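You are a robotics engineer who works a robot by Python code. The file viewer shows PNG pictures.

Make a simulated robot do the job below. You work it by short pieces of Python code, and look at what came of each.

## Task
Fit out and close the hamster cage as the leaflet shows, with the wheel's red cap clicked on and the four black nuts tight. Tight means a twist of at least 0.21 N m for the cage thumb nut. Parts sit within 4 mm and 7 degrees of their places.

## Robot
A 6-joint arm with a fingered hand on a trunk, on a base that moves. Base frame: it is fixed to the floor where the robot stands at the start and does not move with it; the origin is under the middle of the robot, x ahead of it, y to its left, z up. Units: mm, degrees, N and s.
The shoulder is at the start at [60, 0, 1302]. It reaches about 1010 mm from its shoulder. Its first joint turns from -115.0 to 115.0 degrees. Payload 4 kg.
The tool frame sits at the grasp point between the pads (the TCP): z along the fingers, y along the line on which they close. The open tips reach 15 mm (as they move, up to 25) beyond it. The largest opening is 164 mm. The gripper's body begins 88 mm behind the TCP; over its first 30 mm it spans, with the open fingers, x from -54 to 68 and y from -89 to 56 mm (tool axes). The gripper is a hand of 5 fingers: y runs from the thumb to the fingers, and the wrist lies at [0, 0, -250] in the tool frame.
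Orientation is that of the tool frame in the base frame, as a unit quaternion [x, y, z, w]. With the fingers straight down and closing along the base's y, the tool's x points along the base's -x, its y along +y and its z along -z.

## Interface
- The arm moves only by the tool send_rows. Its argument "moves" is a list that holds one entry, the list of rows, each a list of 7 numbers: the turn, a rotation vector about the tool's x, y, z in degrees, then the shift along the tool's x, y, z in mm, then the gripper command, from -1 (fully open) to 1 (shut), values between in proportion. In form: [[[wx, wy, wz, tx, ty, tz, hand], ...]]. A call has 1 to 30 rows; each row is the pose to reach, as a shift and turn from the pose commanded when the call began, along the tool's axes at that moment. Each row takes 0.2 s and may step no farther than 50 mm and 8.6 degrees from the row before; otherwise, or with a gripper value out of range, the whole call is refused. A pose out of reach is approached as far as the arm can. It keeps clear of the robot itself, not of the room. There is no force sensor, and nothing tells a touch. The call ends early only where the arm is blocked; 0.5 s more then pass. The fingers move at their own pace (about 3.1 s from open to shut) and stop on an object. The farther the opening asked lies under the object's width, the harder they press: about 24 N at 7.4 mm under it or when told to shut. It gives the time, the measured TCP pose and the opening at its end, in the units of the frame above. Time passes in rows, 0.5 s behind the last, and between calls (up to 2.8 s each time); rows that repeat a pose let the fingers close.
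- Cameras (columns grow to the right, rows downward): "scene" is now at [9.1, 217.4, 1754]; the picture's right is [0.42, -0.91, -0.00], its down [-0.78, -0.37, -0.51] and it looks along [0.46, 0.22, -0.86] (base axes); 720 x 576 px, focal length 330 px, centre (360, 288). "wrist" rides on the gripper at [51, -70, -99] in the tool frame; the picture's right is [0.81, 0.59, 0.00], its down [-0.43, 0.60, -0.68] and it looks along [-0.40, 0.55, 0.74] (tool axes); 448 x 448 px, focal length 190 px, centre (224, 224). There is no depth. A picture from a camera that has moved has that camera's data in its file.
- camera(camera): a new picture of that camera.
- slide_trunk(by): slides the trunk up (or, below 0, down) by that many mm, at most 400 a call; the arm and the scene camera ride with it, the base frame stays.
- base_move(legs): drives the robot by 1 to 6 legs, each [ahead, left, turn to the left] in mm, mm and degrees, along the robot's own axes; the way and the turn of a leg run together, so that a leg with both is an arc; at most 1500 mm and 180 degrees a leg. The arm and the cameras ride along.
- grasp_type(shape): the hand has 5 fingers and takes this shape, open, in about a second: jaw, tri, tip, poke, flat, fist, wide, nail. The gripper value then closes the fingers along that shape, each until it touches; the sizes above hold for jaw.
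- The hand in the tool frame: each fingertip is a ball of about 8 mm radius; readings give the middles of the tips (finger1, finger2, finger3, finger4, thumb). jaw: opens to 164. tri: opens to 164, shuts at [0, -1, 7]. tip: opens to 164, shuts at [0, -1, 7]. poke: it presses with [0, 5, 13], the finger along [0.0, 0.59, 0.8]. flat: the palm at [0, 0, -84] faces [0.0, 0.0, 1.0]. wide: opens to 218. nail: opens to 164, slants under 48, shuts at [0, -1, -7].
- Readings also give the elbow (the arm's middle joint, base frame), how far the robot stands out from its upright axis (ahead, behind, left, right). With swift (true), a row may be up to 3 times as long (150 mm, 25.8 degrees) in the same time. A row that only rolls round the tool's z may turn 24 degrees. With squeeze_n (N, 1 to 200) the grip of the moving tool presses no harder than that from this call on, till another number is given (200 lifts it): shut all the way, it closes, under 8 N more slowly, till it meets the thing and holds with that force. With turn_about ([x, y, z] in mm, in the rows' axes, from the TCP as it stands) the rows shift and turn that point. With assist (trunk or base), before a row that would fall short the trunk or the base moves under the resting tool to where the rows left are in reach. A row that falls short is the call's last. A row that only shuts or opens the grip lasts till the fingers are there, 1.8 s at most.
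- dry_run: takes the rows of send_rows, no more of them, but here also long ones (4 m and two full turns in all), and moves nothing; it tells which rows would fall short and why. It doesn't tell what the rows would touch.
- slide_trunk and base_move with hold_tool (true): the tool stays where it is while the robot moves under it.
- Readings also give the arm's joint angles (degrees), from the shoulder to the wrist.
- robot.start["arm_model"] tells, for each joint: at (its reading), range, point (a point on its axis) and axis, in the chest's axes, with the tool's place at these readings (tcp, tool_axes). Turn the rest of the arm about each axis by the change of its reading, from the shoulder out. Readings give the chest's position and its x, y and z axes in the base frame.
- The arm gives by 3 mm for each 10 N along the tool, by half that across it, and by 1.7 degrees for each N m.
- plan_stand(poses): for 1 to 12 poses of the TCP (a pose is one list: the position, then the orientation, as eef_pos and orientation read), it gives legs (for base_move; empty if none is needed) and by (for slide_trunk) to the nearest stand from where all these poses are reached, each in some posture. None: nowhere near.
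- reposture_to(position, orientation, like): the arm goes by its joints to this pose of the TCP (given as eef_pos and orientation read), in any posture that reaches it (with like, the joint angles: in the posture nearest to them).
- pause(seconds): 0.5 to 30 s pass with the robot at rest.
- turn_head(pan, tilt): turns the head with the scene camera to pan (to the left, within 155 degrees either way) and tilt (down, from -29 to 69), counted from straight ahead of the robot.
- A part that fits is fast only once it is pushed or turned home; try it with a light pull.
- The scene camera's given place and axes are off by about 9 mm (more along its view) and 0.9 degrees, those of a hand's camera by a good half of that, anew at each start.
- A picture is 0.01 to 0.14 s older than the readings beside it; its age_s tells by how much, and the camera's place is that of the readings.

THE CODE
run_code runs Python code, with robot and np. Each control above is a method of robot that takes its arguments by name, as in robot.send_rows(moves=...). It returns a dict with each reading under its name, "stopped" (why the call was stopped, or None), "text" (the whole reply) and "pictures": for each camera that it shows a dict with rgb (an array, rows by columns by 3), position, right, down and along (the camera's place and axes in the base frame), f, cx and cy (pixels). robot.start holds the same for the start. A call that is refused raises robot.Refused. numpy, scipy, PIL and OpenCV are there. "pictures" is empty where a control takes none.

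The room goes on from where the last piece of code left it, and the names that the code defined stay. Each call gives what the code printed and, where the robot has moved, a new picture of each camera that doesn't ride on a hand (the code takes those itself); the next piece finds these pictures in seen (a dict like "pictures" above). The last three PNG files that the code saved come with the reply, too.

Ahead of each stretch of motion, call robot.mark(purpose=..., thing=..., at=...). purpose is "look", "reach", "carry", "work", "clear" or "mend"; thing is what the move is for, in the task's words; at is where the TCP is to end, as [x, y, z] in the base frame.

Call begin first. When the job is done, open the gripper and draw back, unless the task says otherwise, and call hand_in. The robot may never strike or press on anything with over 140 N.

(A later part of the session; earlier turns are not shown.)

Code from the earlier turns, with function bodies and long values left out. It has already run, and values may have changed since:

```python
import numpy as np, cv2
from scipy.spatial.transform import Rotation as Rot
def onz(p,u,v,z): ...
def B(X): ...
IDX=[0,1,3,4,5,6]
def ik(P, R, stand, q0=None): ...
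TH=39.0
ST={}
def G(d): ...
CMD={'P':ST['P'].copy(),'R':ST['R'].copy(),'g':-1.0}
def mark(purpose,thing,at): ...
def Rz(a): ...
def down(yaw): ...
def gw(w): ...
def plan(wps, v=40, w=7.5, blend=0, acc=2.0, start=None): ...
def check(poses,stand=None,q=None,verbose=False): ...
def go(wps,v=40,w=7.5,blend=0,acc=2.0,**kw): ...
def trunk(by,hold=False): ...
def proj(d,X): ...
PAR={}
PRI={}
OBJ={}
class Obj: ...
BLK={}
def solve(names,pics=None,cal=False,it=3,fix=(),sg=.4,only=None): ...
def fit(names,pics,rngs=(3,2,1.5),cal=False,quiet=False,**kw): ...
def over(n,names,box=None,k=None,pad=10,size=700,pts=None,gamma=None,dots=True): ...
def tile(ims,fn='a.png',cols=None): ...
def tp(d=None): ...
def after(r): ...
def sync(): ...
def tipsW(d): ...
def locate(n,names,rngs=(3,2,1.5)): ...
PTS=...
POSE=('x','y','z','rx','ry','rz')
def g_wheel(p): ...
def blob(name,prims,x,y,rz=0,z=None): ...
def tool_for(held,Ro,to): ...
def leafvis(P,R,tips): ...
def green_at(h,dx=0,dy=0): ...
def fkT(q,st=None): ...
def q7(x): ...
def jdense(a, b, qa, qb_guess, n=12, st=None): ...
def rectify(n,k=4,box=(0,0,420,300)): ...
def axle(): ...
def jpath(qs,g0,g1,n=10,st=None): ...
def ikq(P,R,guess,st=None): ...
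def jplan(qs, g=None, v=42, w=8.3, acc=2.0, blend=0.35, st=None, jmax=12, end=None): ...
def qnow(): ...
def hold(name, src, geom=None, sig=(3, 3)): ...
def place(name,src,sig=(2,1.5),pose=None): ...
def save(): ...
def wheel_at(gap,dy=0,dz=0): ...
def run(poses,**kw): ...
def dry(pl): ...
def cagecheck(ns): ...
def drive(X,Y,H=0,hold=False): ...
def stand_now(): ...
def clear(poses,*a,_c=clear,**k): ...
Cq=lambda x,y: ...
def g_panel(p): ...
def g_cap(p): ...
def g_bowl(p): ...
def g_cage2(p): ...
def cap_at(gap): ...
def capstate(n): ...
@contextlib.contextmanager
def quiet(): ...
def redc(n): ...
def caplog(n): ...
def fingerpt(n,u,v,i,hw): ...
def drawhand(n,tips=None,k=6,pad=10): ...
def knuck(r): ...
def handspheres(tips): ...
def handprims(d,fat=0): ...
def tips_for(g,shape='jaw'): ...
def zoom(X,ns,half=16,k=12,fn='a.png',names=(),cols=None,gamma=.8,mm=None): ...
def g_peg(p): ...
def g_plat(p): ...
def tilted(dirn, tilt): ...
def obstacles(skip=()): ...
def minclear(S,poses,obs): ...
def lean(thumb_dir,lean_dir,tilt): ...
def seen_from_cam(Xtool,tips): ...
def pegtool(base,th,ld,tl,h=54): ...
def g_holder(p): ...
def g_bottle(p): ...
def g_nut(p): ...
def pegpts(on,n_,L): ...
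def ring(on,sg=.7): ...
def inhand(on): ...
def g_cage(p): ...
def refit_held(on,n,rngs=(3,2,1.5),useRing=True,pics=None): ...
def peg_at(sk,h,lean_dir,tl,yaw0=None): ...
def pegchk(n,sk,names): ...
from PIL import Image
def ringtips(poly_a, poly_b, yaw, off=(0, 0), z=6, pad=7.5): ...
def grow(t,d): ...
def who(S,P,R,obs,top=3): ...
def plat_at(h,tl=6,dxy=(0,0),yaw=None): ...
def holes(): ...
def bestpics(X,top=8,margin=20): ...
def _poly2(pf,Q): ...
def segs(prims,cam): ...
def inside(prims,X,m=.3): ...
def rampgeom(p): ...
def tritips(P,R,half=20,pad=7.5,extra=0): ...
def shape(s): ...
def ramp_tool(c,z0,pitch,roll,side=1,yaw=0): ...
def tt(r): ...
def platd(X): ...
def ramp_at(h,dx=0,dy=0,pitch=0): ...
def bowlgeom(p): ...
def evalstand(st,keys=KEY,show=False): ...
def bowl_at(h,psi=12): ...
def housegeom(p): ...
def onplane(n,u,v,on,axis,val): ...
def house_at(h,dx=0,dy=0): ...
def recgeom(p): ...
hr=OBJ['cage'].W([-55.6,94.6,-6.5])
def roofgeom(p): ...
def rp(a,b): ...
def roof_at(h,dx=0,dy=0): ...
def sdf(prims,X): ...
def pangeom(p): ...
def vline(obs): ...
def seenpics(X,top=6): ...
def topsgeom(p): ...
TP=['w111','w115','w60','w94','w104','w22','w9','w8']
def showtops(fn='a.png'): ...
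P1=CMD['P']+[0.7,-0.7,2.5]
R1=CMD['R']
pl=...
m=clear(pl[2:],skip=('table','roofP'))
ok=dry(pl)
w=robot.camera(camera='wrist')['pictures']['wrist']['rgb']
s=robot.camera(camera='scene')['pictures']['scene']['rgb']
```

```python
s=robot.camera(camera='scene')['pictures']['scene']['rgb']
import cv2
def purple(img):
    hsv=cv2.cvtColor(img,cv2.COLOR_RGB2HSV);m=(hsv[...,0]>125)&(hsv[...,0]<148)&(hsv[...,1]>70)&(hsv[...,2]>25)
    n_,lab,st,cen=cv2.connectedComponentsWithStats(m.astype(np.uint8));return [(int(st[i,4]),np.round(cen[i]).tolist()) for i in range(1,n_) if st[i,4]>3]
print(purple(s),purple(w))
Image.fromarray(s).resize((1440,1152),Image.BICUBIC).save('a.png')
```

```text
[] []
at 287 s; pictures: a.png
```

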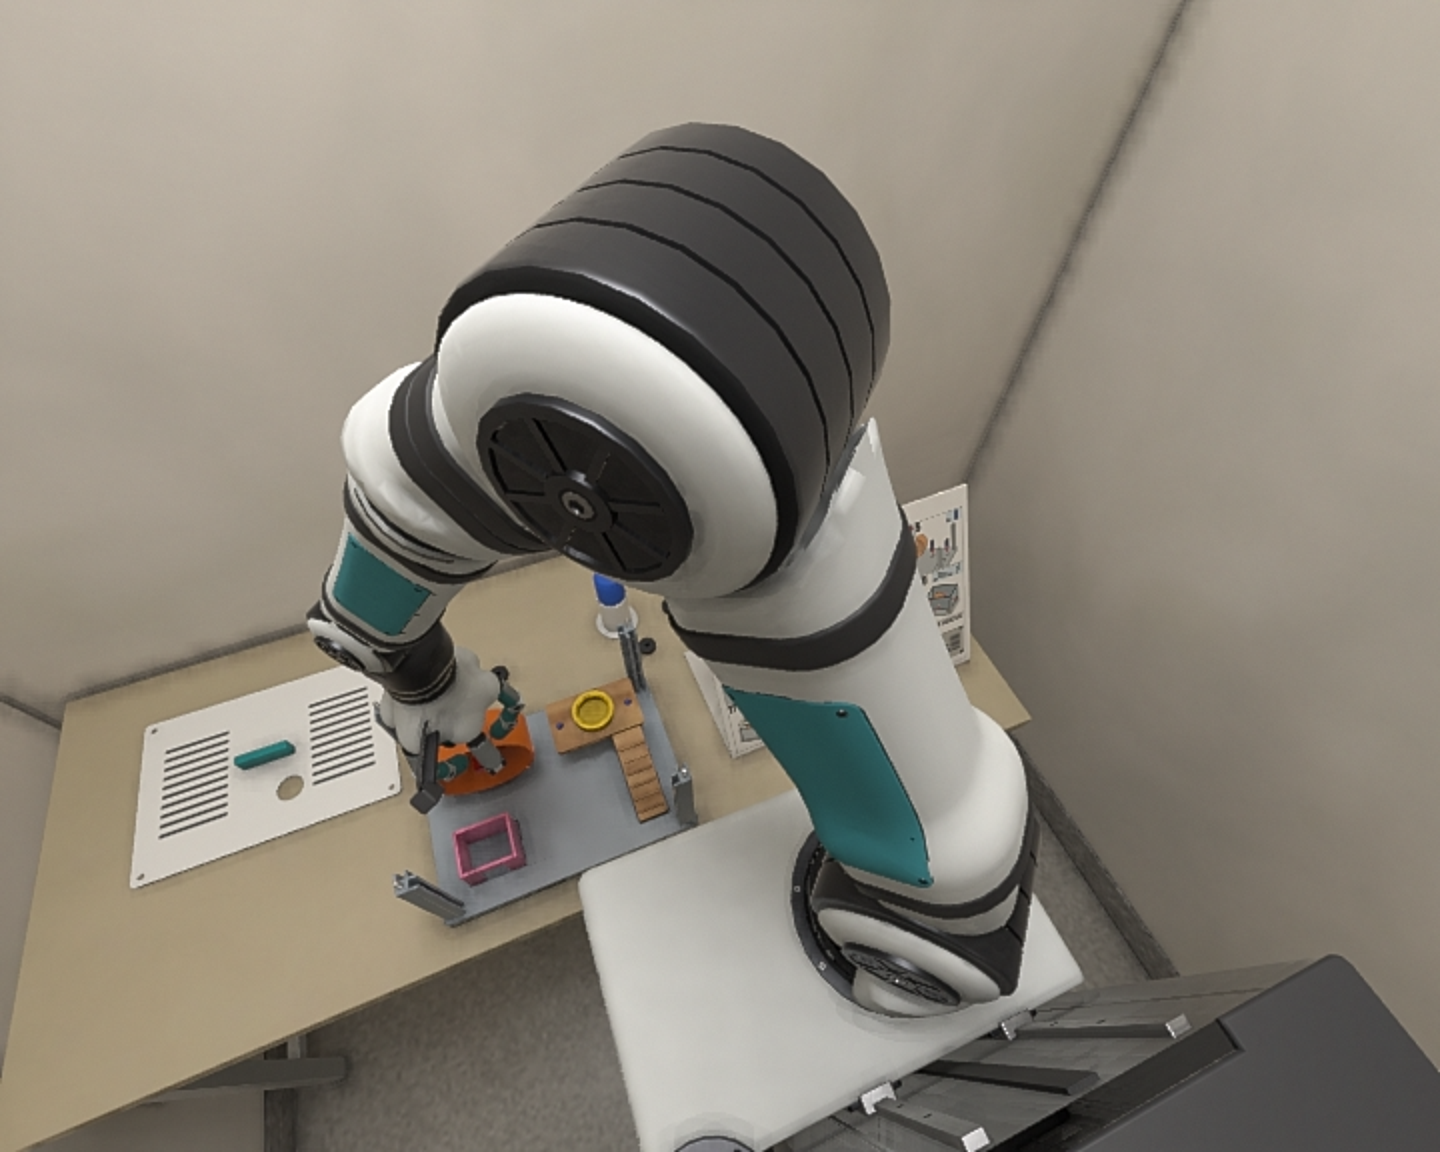

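```python
w=robot.camera(camera='wrist')['pictures']['wrist']['rgb']
g=(255*(w/255.)**.65).astype(np.uint8)
Image.fromarray(g[0:300,0:448]).resize((1792,1200),Image.BICUBIC).save('a.png')
g=(255*(s/255.)**.65).astype(np.uint8)
Image.fromarray(g[270:480,180:400]).resize((1320,1260),Image.BICUBIC).save('b.png')
```

```text
at 287 s; pictures: a.png, b.png
```

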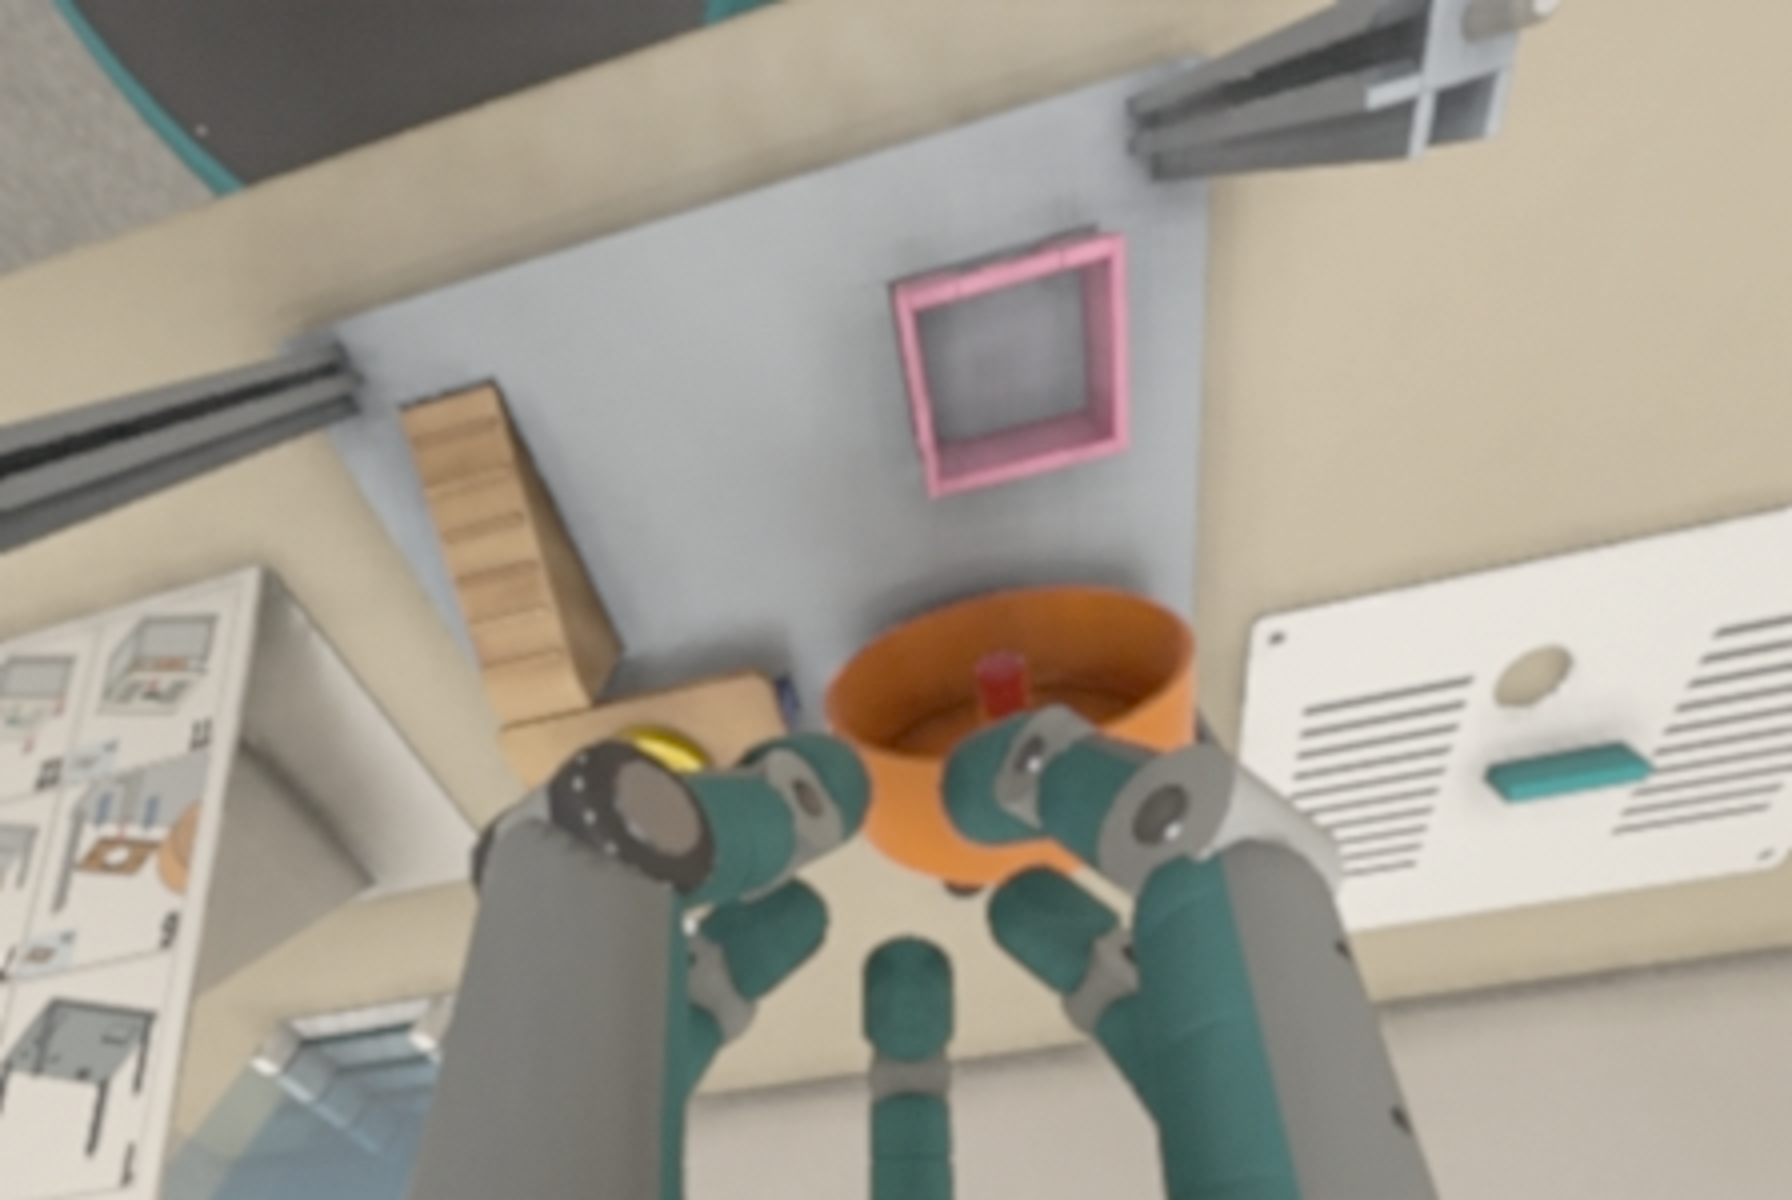

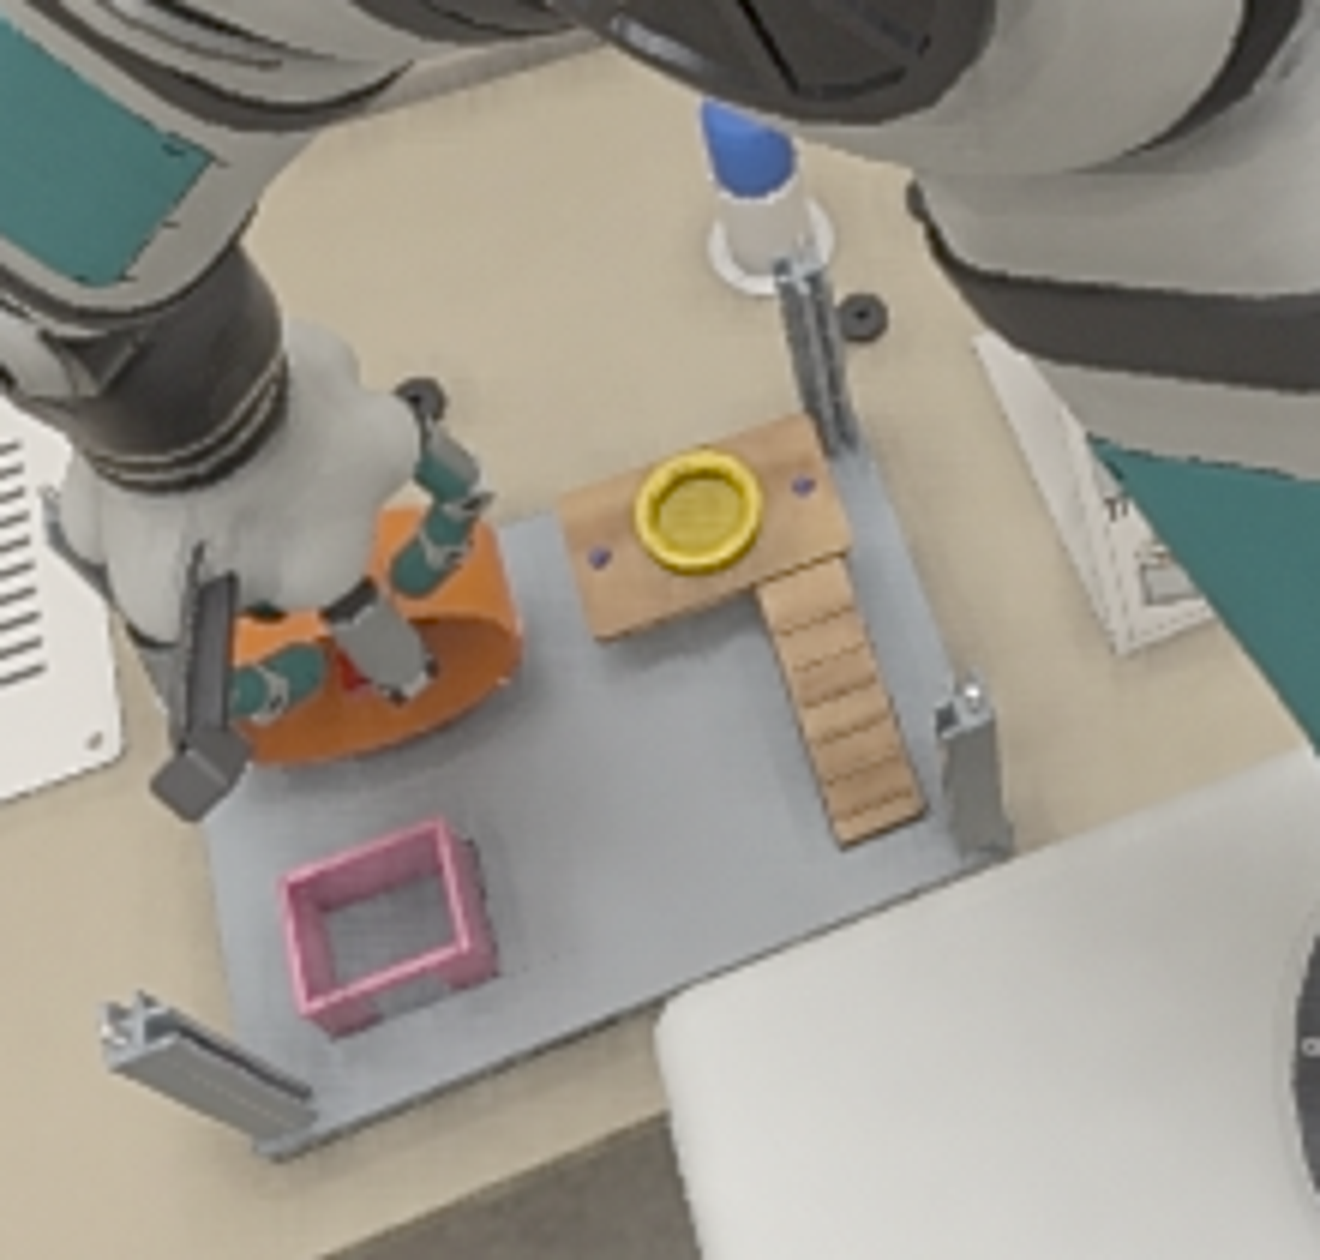

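```python
OBJ['roofP'].pics=[-2,-1];sync()
pl=plan([(np.array([470,30,1010.]),down(-10),gw(60))],v=40)
m=clear(pl,skip=('table',));ok=dry(pl);check(pl)
if ok and m>15:
    mark('mend','purple roof',pl[-1][0])
    n=run(pl)
    print(purple(G('w%d'%n)['rgb']),purple(G('s%d'%n)['rgb']))
    tile([over('w%d'%n,[],(0,0,448,448),3,gamma=.7)])
```

```text
clear: all > 25
dry: ['every row is in reach']
7 rows; max err 0.0 qmin [-67.84  15.45 124.47   0.11  33.28  21.43] qmax [-44.99  20.13 131.32   0.41  35.53  77.65] max step 12.26541434901118 end [-67.84  15.45 131.32   0.11  33.28  77.65]
pic 119 t 288.7 stopped None P [ 464.36   28.68 1008.54] err [-5.64 -1.32 -1.46] rot err [-0.14 -0.3   0.2 ] w 60.6 q [-68.8  14.9   0.  131.9  -0.6  33.3  79.1] chest [ 264.92 -326.09 1246.6 ]
[] []
a.png [(1344, 1344)]
at 289 s; pictures: scene, a.png
```

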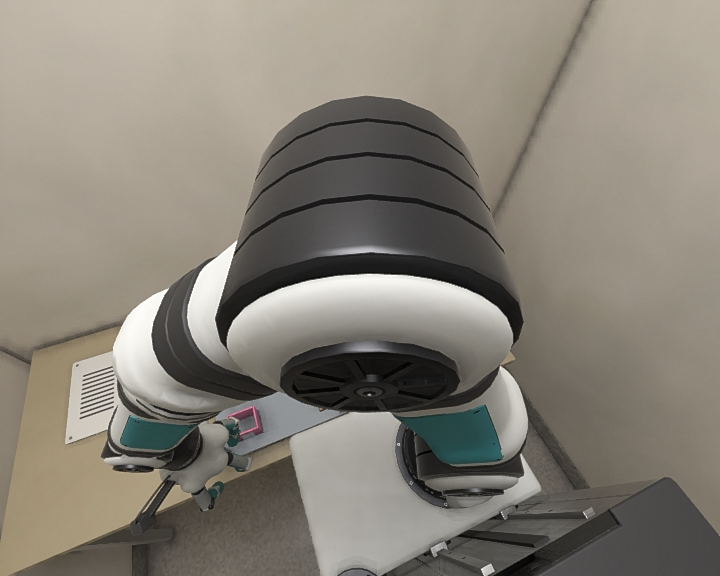

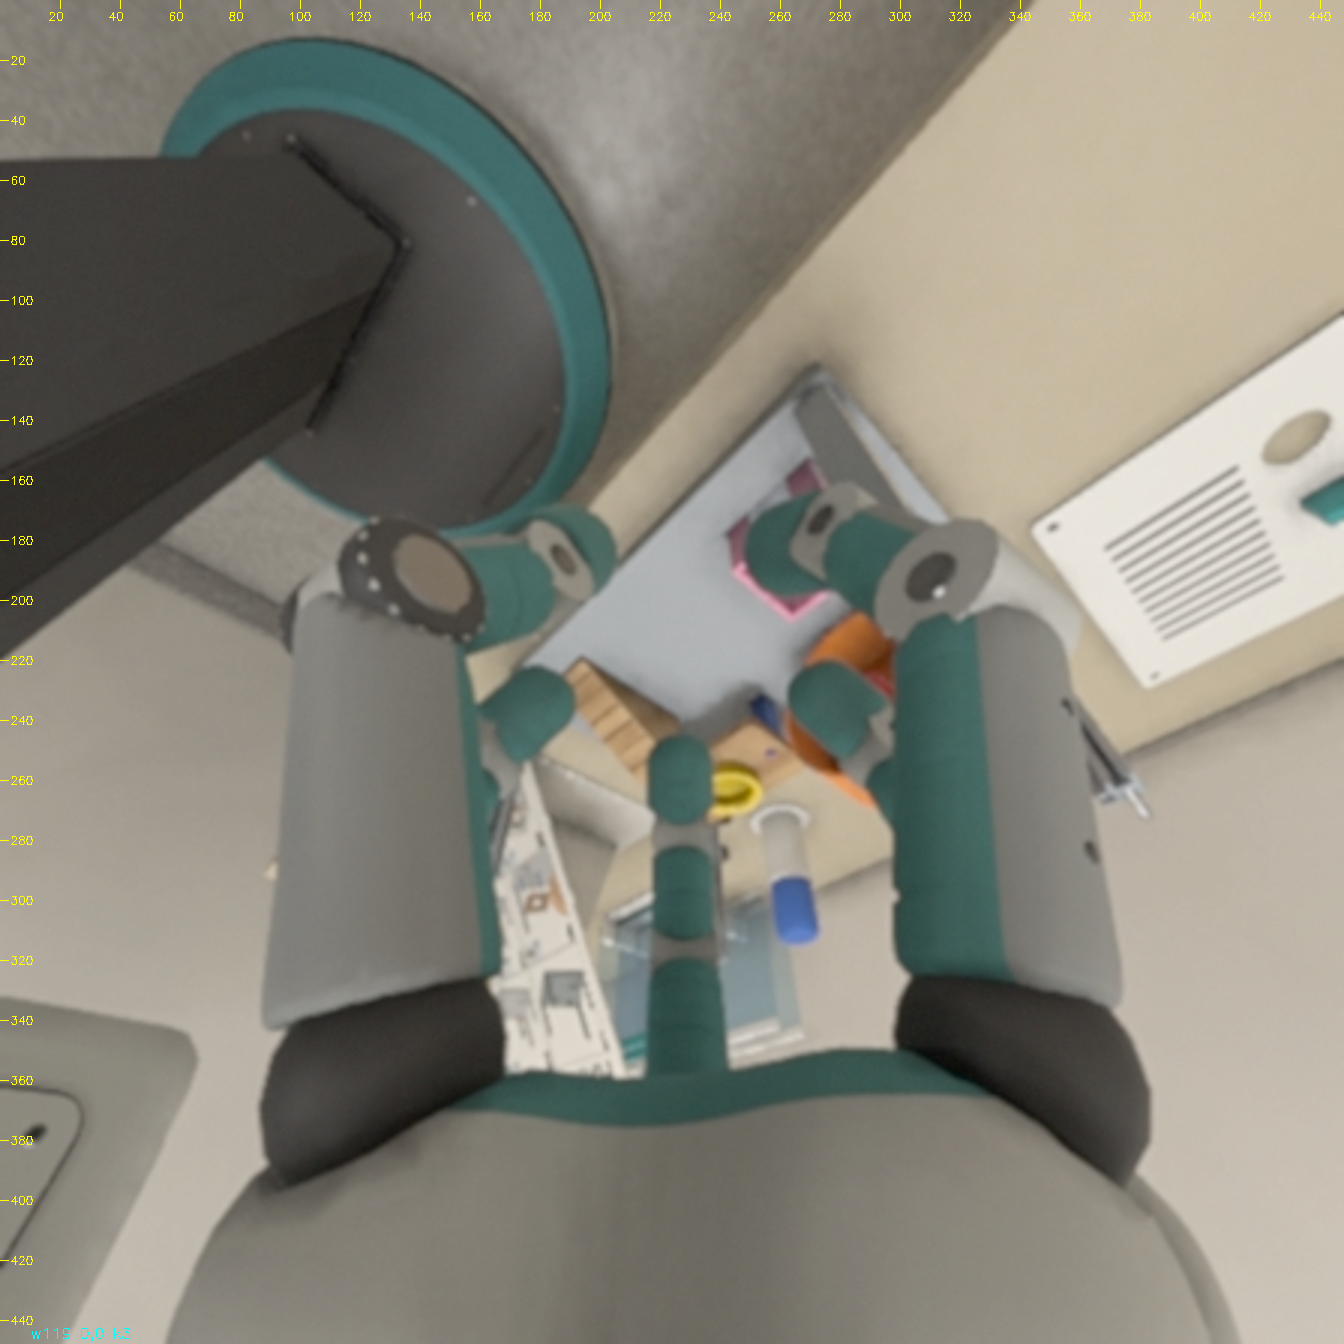

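```python
r=robot.turn_head(pan=110,tilt=66);n=after(r)
print(purple(G('s%d'%n)['rgb']))
```

```text
pic 120 t 291.2 stopped None P [ 464.32   28.67 1008.52] err [-5.68 -1.33 -1.48] rot err [-0.13 -0.28  0.22] w 60.7 q [-68.8  14.9   0.  131.9  -0.6  33.2  79. ] chest [ 265.88 -325.71 1247.5 ]
[(285, [262.0, 433.0])]
at 291 s; pictures: scene
```

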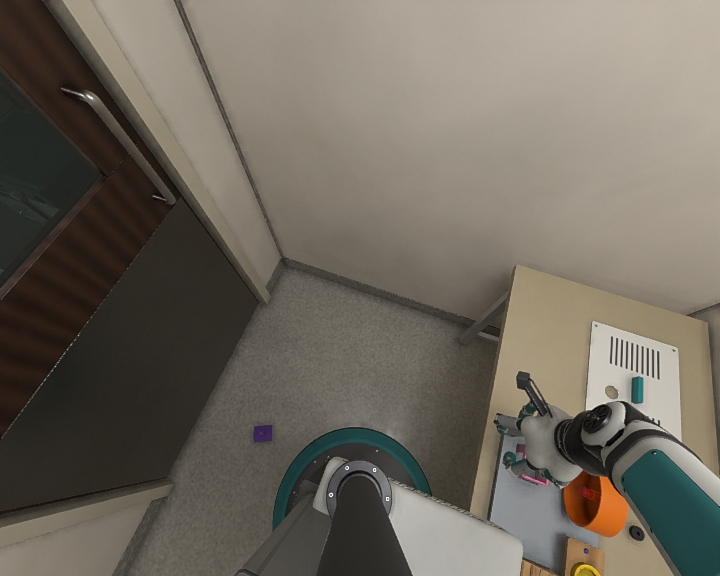

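```python
Xf=onz('s120',262.5,433.5,15);print('roof',Xf)
print('wall pts',[np.round(onz('s120',u,v,0)) for u,v in ((285,266),(268,303),(170,478),(172,492),(135,575),(460,325),(462,343))])
print('base edge',[np.round(onz('s120',u,v,300)) for u,v in ((352,427),(275,505),(430,495))], stand_now())
tile([over('s120',[],(240,412,286,456),18,gamma=.6),over('s120',[],(100,230,520,576),2,gamma=.6)])
Pf=np.array([Xf[0],Xf[1],45.])
def poseB(P,R): return [*map(float,B(P)),*map(float,Rot.from_matrix(Rz(TH)@R).as_quat())]
print(robot.plan_stand(poses=[poseB(Pf,down(180))])['text'])
```

```text
roof [-231.35 -212.92   15.  ]
wall pts [array([-526.,  611.,    0.]), array([-511.,  373.,    0.]), array([-529., -517.,    0.]), array([-491., -559.,    0.]), array([-465., -851.,    0.]), array([493., 626.,   0.]), array([526., 534.,   0.])]
base edge [array([147., -47., 300.]), array([ -13., -377.,  300.]), array([ 487., -155.,  300.])] (np.float64(265.87758818361317), np.float64(-325.7073964491212), np.float64(-0.10000000000000142), np.float64(1247.5))
a.png [(828, 792), (840, 692)]
legs: [[-75.0, -75.0, 0.0], [0.0, 0.0, 60.0]]
by: -600.0
at 291 s; pictures: scene, a.png
```

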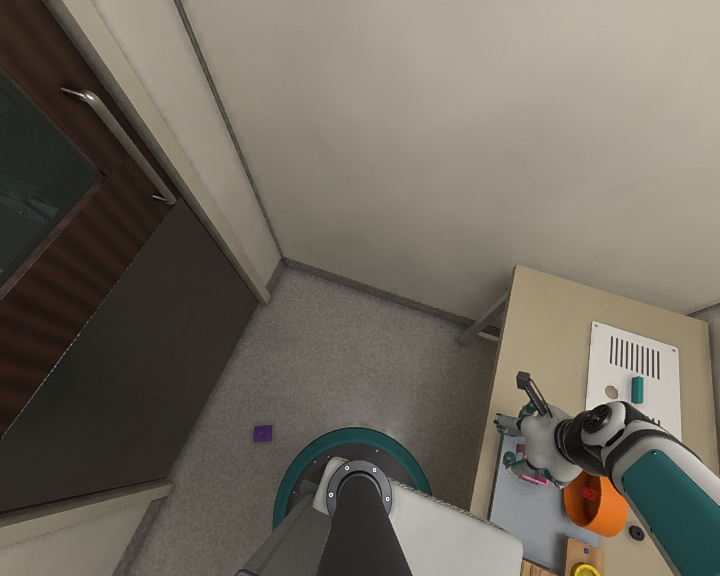

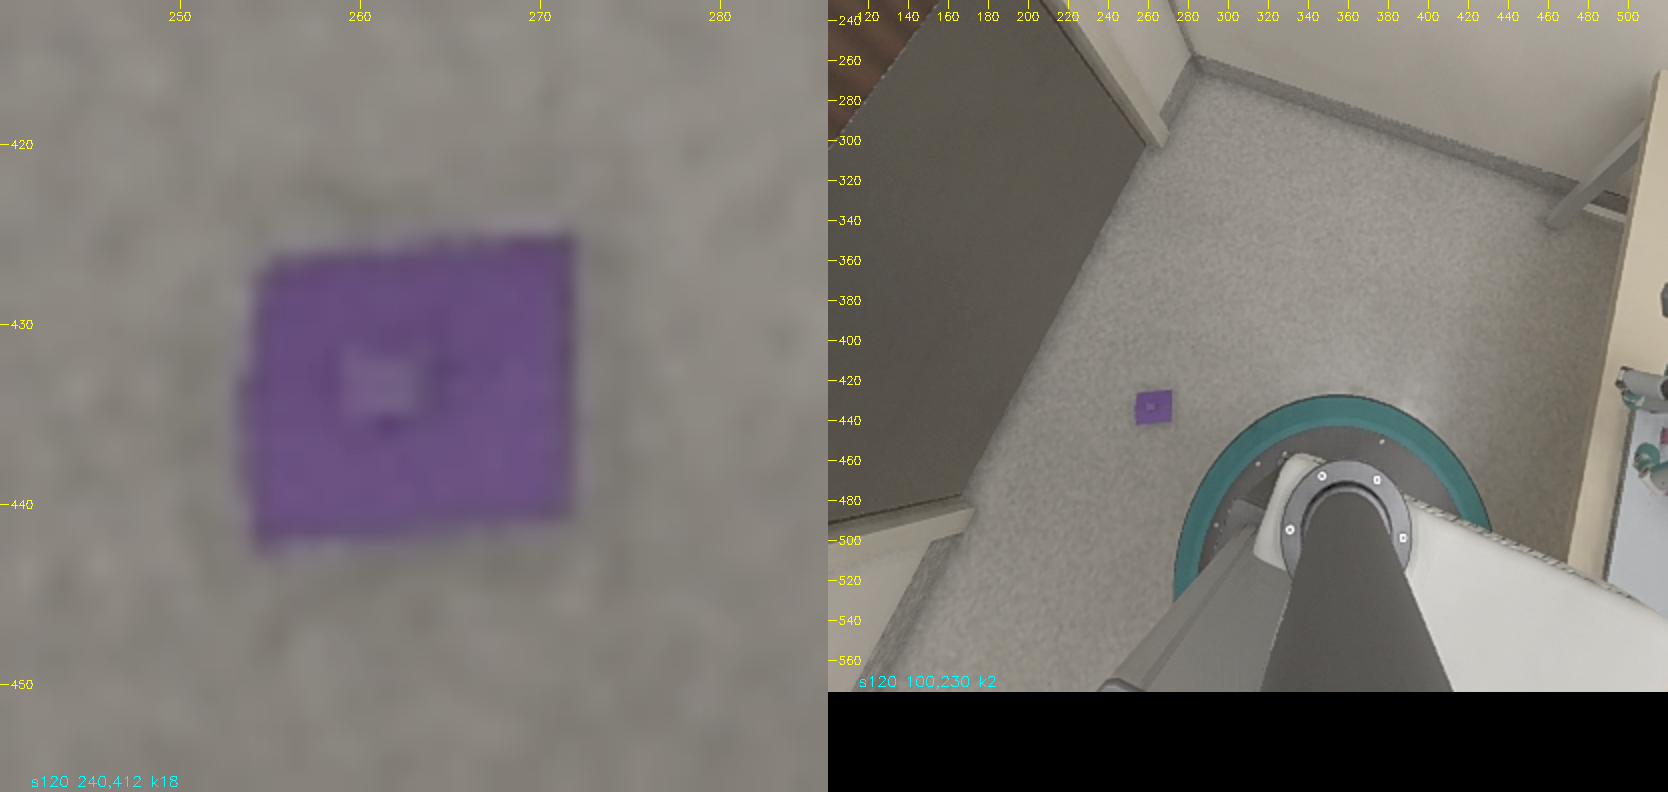

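```python
print(ST['r']['text'] if 'text' in ST['r'] else ST['r'])
for st in [(170,-520,125,750),(170,-520,125,700),(170,-520,125,650),(170,-480,125,750)]:
    for P in ([Xf[0],Xf[1],42],[Xf[0],Xf[1],250]):
        q,e=ik(np.array(P,float),down(150),st,q7([-20,90,70,0,20,0]));print(st,P[2],q[IDX],round(e,1))
print(ik(CMD['P'],CMD['R'],stand_now(),ST['q']))
```

```text
time: 291.2
eef_pos: [342.4, 315.6, 1008.9]
orientation: [0.506, 0.863, 0.001, 0.003]
gripper_width: 60.7
shape: jaw
fingertips: [[36.4, -11.4, 5.1], [23.4, 30.2, 6.4], [-22.2, 31.7, 6.2], [-35.6, -12.2, 6.1], [0.2, -37.5, 6.3]]
joint angles: [-68.8, 14.9, 0.0, 131.9, -0.6, 33.2, 79.0]
elbow: [420.4, 72.4, 1576.7]
trunk travel left (down, up): [-775.0, 215.0]
robot x, y, heading: [413.3, -88.3, 38.9]
stands out: [308.0, 339.0, 444.0, 308.0]
chest position: [411.6, -85.8, 1247.5]
chest axes: [[0.7769, 0.6296, -0.0001], [-0.6296, 0.7769, -0.0022], [-0.0013, 0.0017, 1.0]]
head pan, tilt: [110.0, 65.9]
(170, -520, 125, 750) 42 [-19.89  94.34  76.8    0.06   8.94  -5.17] 0.0
(170, -520, 125, 750) 250 [-19.88  61.1  106.9    0.04  12.08  -5.16] 0.0
(170, -520, 125, 700) 42 [-19.89  85.97  86.     0.06   8.1   -5.18] 0.0
(170, -520, 125, 700) 250 [-19.88  53.4  111.42   0.03  15.25  -5.15] 0.0
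(170, -520, 125, 650) 42 [-19.89  77.95  93.79   0.06   8.33  -5.17] 0.0
(170, -520, 125, 650) 250 [-19.88  45.81 114.97   0.03  19.29  -5.14] 0.0
(170, -480, 125, 750) 42 [-24.27  93.49  80.92   0.14   5.66  -0.87] 0.0
(170, -480, 125, 750) 250 [-24.27  60.11 110.73   0.09   9.23  -0.82] 0.0
(array([-67.86,  15.51,   0.  , 131.45,   0.11,  33.08,  77.67]), np.float64(3.0042511921550086e-13))
at 291 s; pictures: none, as the robot has not moved
```

```python
OBJ['roof'].pics=[0,113]
pars={k:v for k,v in OBJ['roof'].keys.items() if k not in POSE};pars.update(x=(Xf[0],8),y=(Xf[1],8),z=(0,1.5),rz=(0,30))
Obj('roofF',roofgeom,pars,pics=[120,999])
a=onz('s120',254.3,426.3,9);b=onz('s120',272,425,9);c=onz('s120',254,442.5,9);print(np.linalg.norm(b-a),np.linalg.norm(c-a),np.degrees(np.arctan2(*(c-a)[[1,0]])))
PAR['roofF.rz']=PRI['roofF.rz']=np.degrees(np.arctan2(*(c-a)[[1,0]]))
fit(['roofF'],['s120'],(1.5,1.5),only=POSE)
mark('mend','purple roof',OBJ['roofF'].W([0,0,42]))
robot.turn_head(pan=-22,tilt=55)
x,y,h=ST['xyh'];d=Rz(-h)@(B([130,-590,0])-[x,y,0])
r=robot.base_move(legs=[[float(d[0]),float(d[1]),0.],[0.,0.,110.]]);n=after(r);sync()
print(r['stopped'],stand_now(),[l for l in r['text'].split('\n') if 'stands' in l],purple(G('s%d'%n)['rgb']))
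```

```text
81.29751444212965 68.29768865807772 -62.78783977009392
roofF {'x': '-229.72+-0.70', 'y': '-212.41+-0.46', 'z': '0.11+-1.49', 'rz': '-64.29+-0.89', 'a': np.float64(33.93), 'b': np.float64(39.9), 'h': np.float64(27.12), 'z0': np.float64(7.95), 'e': np.float64(1.94), 'k': np.float64(7.8), 'k2': np.float64(7.34), 'hk': np.float64(44.36)}
roofF     {'s120': (40, 0.1)}
pic 121 t 300.4 stopped None P [-279.53 -523.81 1009.82] err [-749.53 -553.81   -0.18] rot err [  0.24  -0.47 110.32] w 60.7 q [-68.8  14.9   0.  131.9  -0.6  33.3  79. ] chest [ 123.44 -589.32 1245.8 ]
None (np.float64(123.44119009186088), np.float64(-589.3153676841501), np.float64(110.1), np.float64(1245.8)) ['stands out: [308.0, 345.0, 444.0, 308.0]'] [(212, [312.0, 420.0])]
at 300 s; pictures: scene
```

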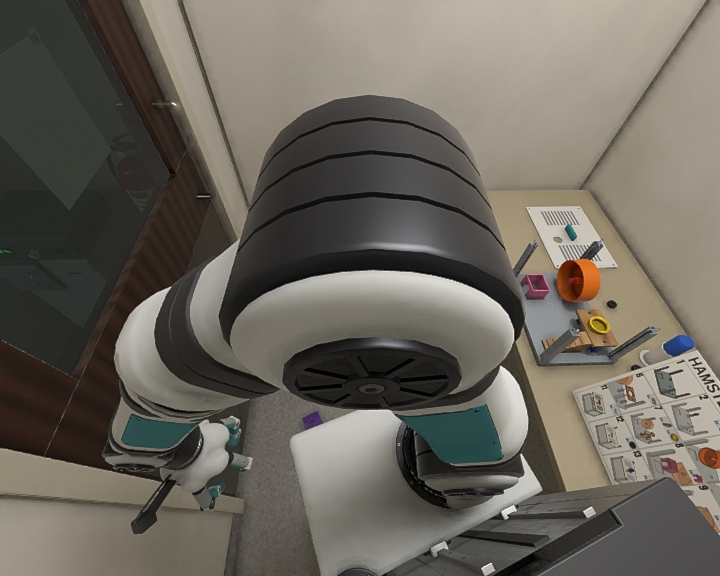

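```python
trunk(-400);trunk(-125);sync();print(stand_now())
Rg=down(PAR['roofF.rz']+108);Pg=OBJ['roofF'].W([0,0,42])
pl=plan([(Pg+[-15,-40,290],Rg,gw(52)),(Pg+[0,0,130],Rg,gw(48)),(Pg+[0,0,45],Rg,gw(48),.6)],v=44,blend=.8)
ok=dry(pl);check(pl);print(ikq(Pg,Rg,q7([-26,90,75,0,12,90])))
print(dry(pl+[(Pg,Rg,gw(40))]))
if ok:
    n=run(pl)
    for k in [k for k in BLK if k[0]=='roofF']: del BLK[k]
    tile([over('w%d'%n,['roofF'],(120,80,340,300),4,gamma=.8)])
```

```text
pic 122 t 305.7 stopped None P [-279.28 -523.02  610.43] err [0.25 0.79 0.61] rot err [-0.08 -0.05 -0.03] w 60.7 q [-68.8  14.8   0.  131.8  -0.6  33.4  78.9] chest [ 122.88 -589.37  846.  ]
pic 123 t 307.8 stopped None P [-278.64 -524.45  485.12] err [ 0.89 -0.64  0.3 ] rot err [-0.11 -0.07  0.01] w 60.7 q [-68.8  14.8   0.  131.9  -0.6  33.4  79. ] chest [ 123.14 -589.84  720.7 ]
(np.float64(123.14131245337666), np.float64(-589.8445873001293), np.float64(110.1), np.float64(720.7))
dry: ['every row is in reach']
17 rows; max err 0.0 qmin [-67.28  15.6   87.42  -0.51  10.06  79.25] qmax [-25.85  82.59 132.18   0.09  32.58  96.28] max step 6.531162149333369 end [-25.86  82.59  87.42   0.09  10.06  92.15]
[-25.86  89.96   0.    79.76   0.09  10.35  92.16]
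dry: ['every row is in reach']
True
pic 124 t 312.2 stopped None P [-231.07 -212.09   86.07] err [-1.35  0.33 -1.03] rot err [ 0.08 -0.22 -0.12] w 48.8 q [-26.2  82.4   0.   87.5  -0.5  10.1  93.1] chest [ 123.36 -587.83  720.8 ]
a.png [(880, 880)]
at 312 s; pictures: scene, a.png
```

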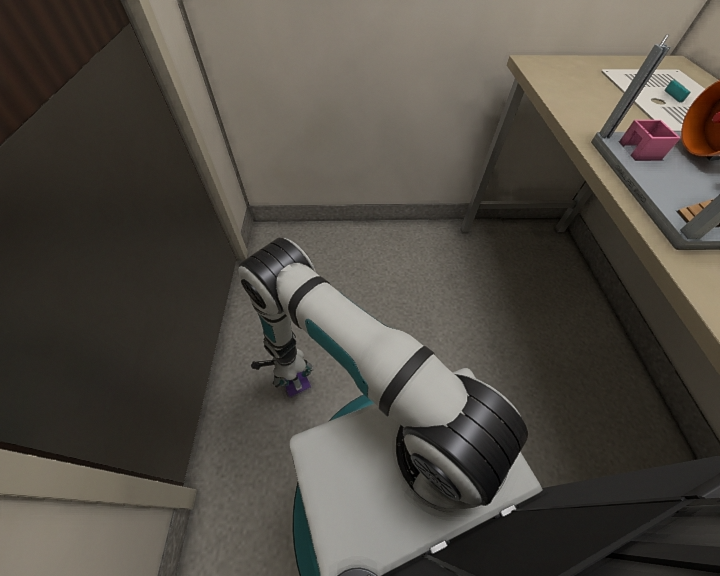

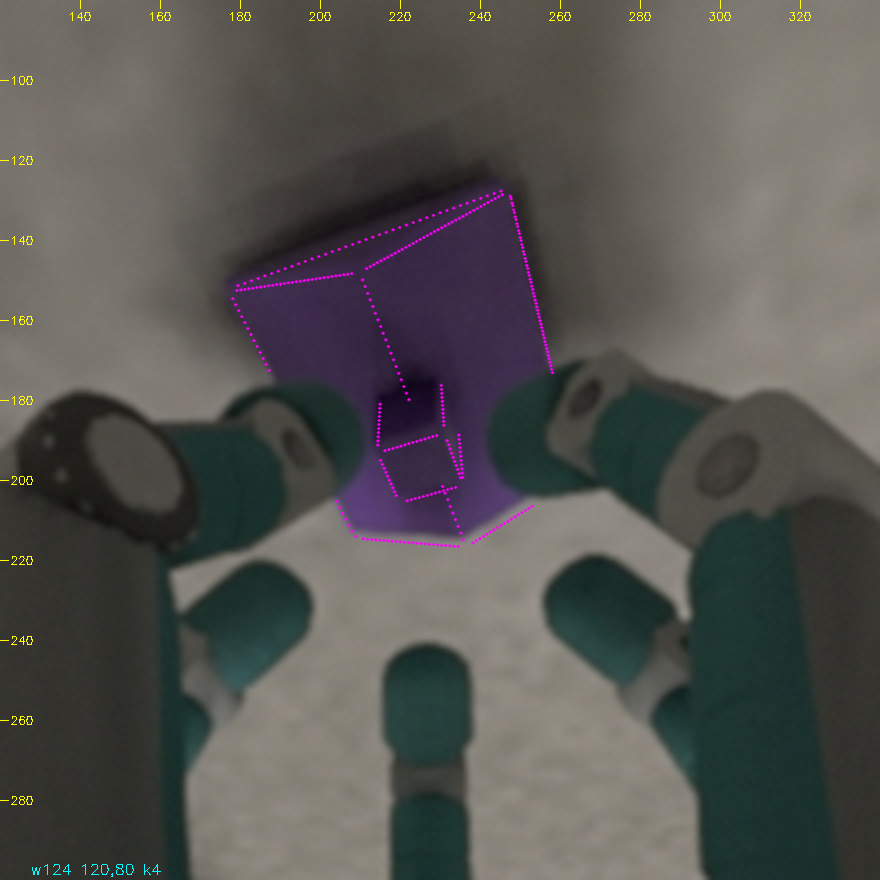

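```python
fit(['roofF'],['w124'],(3,2,1.5),only=POSE)
Rg=down(PAR['roofF.rz']+108);Pg=OBJ['roofF'].W([-0.3,0,42.5]);dev=tp()[0]-CMD['P']
n=go([(Pg-dev*.8,Rg,gw(38))],v=13)
locate(n,['roofF']);off=tp()[0]-Pg;print('off',off)
if np.abs(off).max()<2.2:
    n=run([(CMD['P'],CMD['R'],gw(w_)) for w_ in (31,26,22,19,17,15,14)],squeeze_n=16)
    print(ST['tips'])
tile([over('w%d'%n,['roofF'],(140,120,320,290),5,gamma=.6)])
```

```text
roofF {'x': '-232.04+-0.27', 'y': '-213.69+-0.11', 'z': '-0.43+-0.41', 'rz': '-64.17+-0.29', 'a': np.float64(33.93), 'b': np.float64(39.9), 'h': np.float64(27.12), 'z0': np.float64(7.95), 'e': np.float64(1.94), 'k': np.float64(7.8), 'k2': np.float64(7.34), 'hk': np.float64(44.36)}
roofF     {'w124': (120, 0.2)}
pic 125 t 313.7 stopped None P [-229.87 -212.46   42.5 ] err [ 1.21  1.22 -0.39] rot err [-0.03 -0.21 -0.24] w 38.9 q [-26.3  89.6   0.   80.1  -0.5  10.4  93.2] chest [ 123.36 -587.83  720.8 ]
w125 dp [-1.67 -0.47 -0.57  0.   -0.    0.  ] sd [0.27 0.11 0.3 ] {'roofF': (104, 0.3)} tool [-231.54 -212.93   41.93]
off [ 0.63  0.49 -0.14]
pic 126 t 316.3 stopped None P [-229.92 -212.38   42.82] err [ 1.17  1.3  -0.07] rot err [-0.02 -0.17 -0.24] w 26.6 q [-26.3  89.5   0.   80.2  -0.4  10.3  93.1] chest [ 123.36 -587.83  720.8 ]
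[[ 11.3  -3.    1.6]
 [  8.2   8.6   2.4]
 [ -6.4   9.9   3. ]
 [-14.5  -4.7   3.4]
 [  0.4 -16.3   3.6]]
a.png [(900, 850)]
at 316 s; pictures: scene, a.png
```

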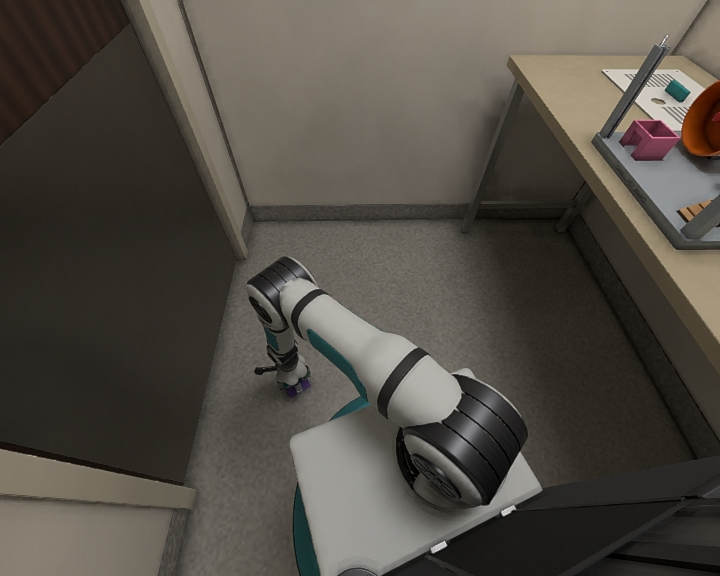

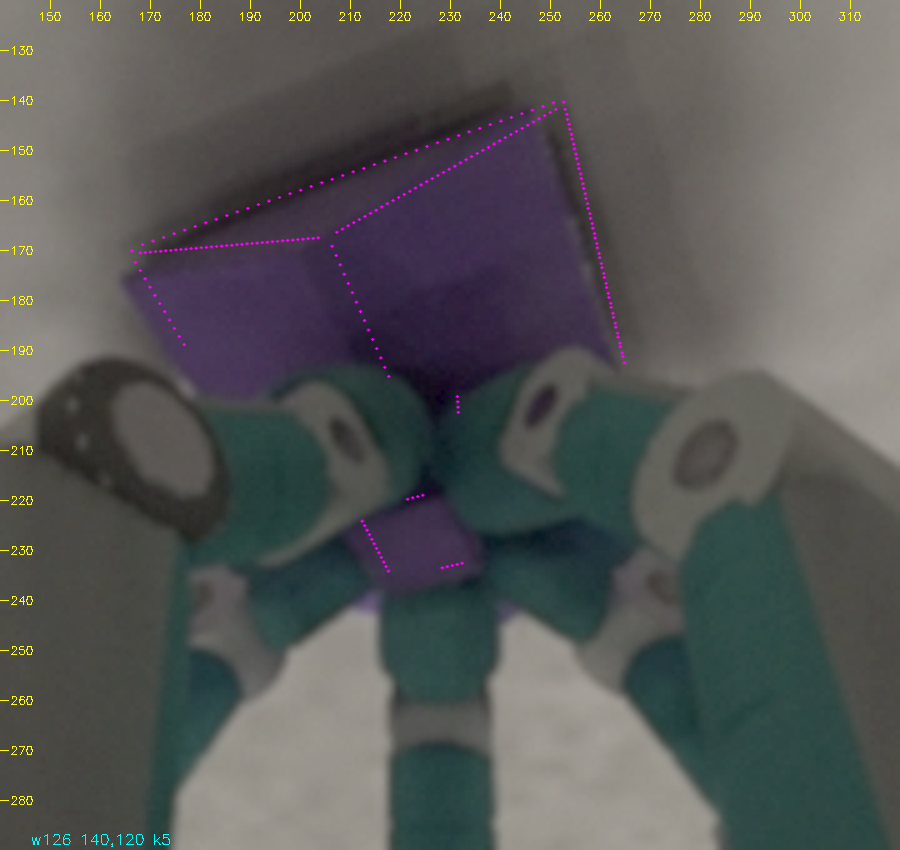

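```python
st=stand_now();Pl=np.array([st[0],st[1],0])+Rz(st[2])@np.array([335,320,0])+[0,0,530]
pl=plan([(CMD['P']+[0,0,45],None,None,.5),(CMD['P']+[-10,-25,260],None,None),(Pl,down(-71+110),None)],v=44,blend=.8)
ok=dry(pl);check(pl)
if ok:
    mark('mend','purple roof',roof_at(0)[0] if False else np.array([586,18,842.]))
    n=run(pl);print(ST['tips'],purple(G('w%d'%n)['rgb']))
    tile([over('w%d'%n,[],(140,120,320,290),5,gamma=.6)])
```

```text
dry: ['every row is in reach']
16 rows; max err 0.0 qmin [-49.19  14.12  81.01   0.06   9.85  92.46] qmax [-26.29  88.97 124.26   0.1   42.09 120.25] max step 6.5437041490460786 end [-49.19  14.12 123.85   0.06  42.09 120.25]
pic 127 t 320.6 stopped None P [-292.7  -383.35  529.34] err [-0.42 -0.15 -0.66] rot err [-0.06  0.14  0.16] w 26.4 q [-49.1  13.7   0.  124.1   0.4  41.9 119.7] chest [ 124.05 -586.98  720.6 ]
[[ 14.3  -5.2   2.7]
 [  5.3   8.4   2.3]
 [ -6.4   8.2   1.7]
 [-12.5  -5.1   3.7]
 [ -0.6 -18.3   5.8]] [(2720, [215.0, 171.0]), (290, [222.0, 224.0])]
a.png [(900, 850)]
at 321 s; pictures: scene, a.png
```

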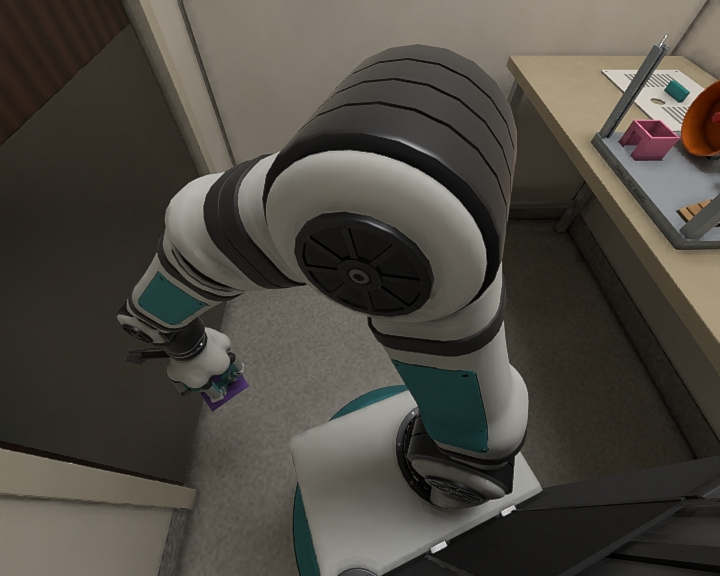

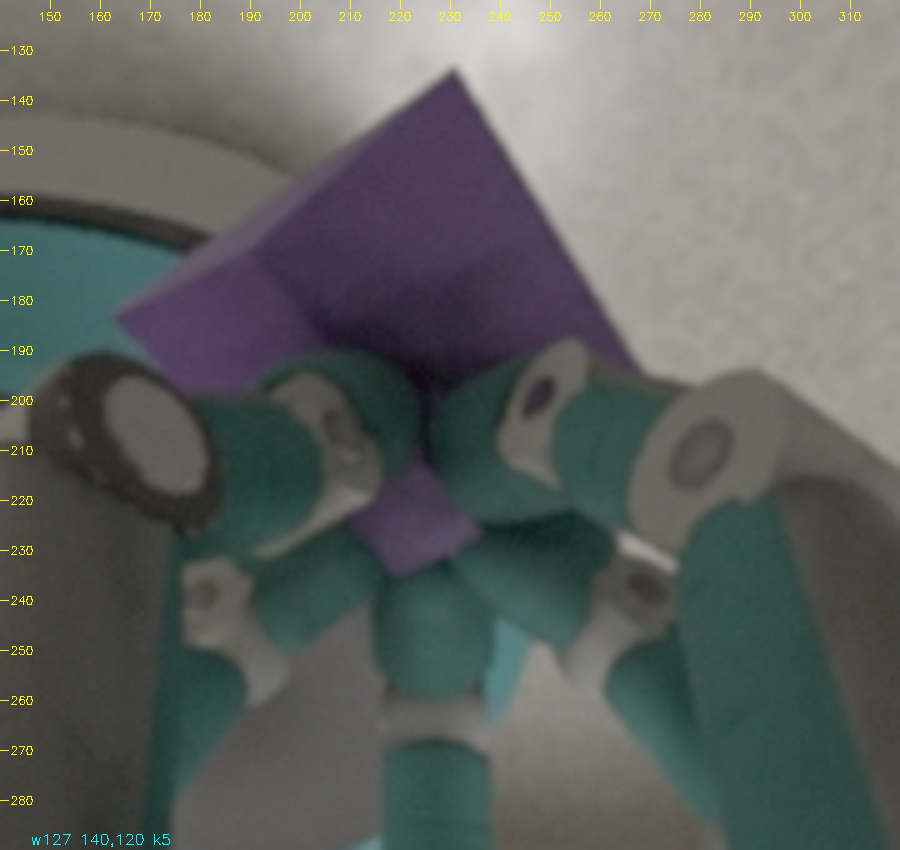

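```python
PTS[:]=[p for p in PTS if p[0]!='roofH']
for k in [k for k in BLK if k[0]=='roofH']: del BLK[k]
o=OBJ['roofF'];Rw,tw=o.pose();P_,R_=tp('w126');t=R_.T@(tw-P_)
pars={k:v for k,v in o.keys.items() if k not in POSE};pars.update(x=(t[0],5),y=(t[1],5),z=(t[2],5),rx=(0,6),ry=(0,6),rz=(0,20))
h=Obj('roofH',roofgeom,pars,held=True,pics=[126,999]);h.R0=R_.T@Rw;o.pics=[120,125]
# which corners: project model
for a,b in ((-1,-1),(1,-1),(-1,1),(1,1),(0,-1),(0,1)): print(a,b,proj('w127',h.W(rp(a,b)(h.p()))),proj('w127',h.W([a*7.8,b*7.3,44.4])))
```

```text
-1 -1 [252.93 140.91] [232.54 217.03]
1 -1 [166.07 170.76] [211.57 222.52]
-1 1 [271.82 222.37] [238.34 231.2 ]
1 1 [206.15 238.42] [218.6  236.01]
0 -1 [205.64 167.41] [221.92 219.81]
0 1 [238.8 243.7] [228.35 233.63]
at 321 s; pictures: none, as the robot has not moved
```

```python
def kt(a,b): return lambda p:np.array([a*p.k,b*p.k2,p.hk])
def fitroof(n_,L,K):
    PTS[:]=[p for p in PTS if p[0]!='roofH']
    for k in [k for k in BLK if k[0]=='roofH']: del BLK[k]
    for a,b,u,v in L: PTS.append(('roofH',rp(a,b),n_,u,v,.5))
    for a,b,u,v in K: PTS.append(('roofH',kt(a,b),n_,u,v,.8))
    solve(['roofH'],only=POSE,it=6);fit(['roofH'],[n_],(1.5,1.5),only=POSE)
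    R,t=OBJ['roofH'].pose(n_);print('tips in roof frame',np.round((tipsW(n_)-t)@R,1))
fitroof('w126',[(-1,-1,248,143),(1,-1,164,175.5)],[(1,-1,208.5,225),(-1,1,237.5,233),(1,1,215.5,238.5),(-1,-1,230,218.5)])
fitroof('w127',[(-1,-1,231,133.7),(1,-1,162.7,183.3),(0,-1,189.5,170.5)],[(1,-1,209.5,222),(-1,1,237,226.7),(1,1,220,235.7)])
inhand('roofH')
tile([over('w127',['roofH'],(140,120,320,290),5,gamma=.6)])
```

```text
roofH {'x': '-1.29+-0.35', 'y': '-1.91+-0.28', 'z': '41.22+-0.44', 'rx': '-1.46+-0.48', 'ry': '-0.33+-0.66', 'rz': '-2.53+-0.44', 'a': np.float64(33.93), 'b': np.float64(39.9), 'h': np.float64(27.12), 'z0': np.float64(7.95), 'e': np.float64(1.94), 'k': np.float64(7.8), 'k2': np.float64(7.34), 'hk': np.float64(44.36)}
roofH     {'w126': (89, 0.58)}
tips in roof frame [[-12.   -3.4  39.7]
 [-12.1   8.6  38.6]
 [  1.7  13.6  37.9]
 [ 13.3   1.7  37.8]
 [  2.  -13.4  38. ]]
roofH {'x': '0.98+-0.37', 'y': '-3.20+-0.26', 'z': '42.47+-0.53', 'rx': '-3.69+-0.57', 'ry': '-0.44+-0.58', 'rz': '-15.95+-0.32', 'a': np.float64(33.93), 'b': np.float64(39.9), 'h': np.float64(27.12), 'z0': np.float64(7.95), 'e': np.float64(1.94), 'k': np.float64(7.8), 'k2': np.float64(7.34), 'hk': np.float64(44.36)}
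roofH     {'w127': (112, 0.48)}
tips in roof frame [[-13.8   0.   39.7]
 [ -5.2  13.9  39.3]
 [  6.5  14.1  40.1]
 [ 13.    0.9  39. ]
 [  1.5 -12.8  37.5]]
roofH world origin [-295.91 -384.66  486.88] axis [-0.04 -0.05  1.  ] tilt from vertical 3.5 | in tool [ 0.98 -3.2  42.47] axis [-0.01 -0.06 -1.  ] tilt 3.6
a.png [(900, 850)]
at 321 s; pictures: a.png
```

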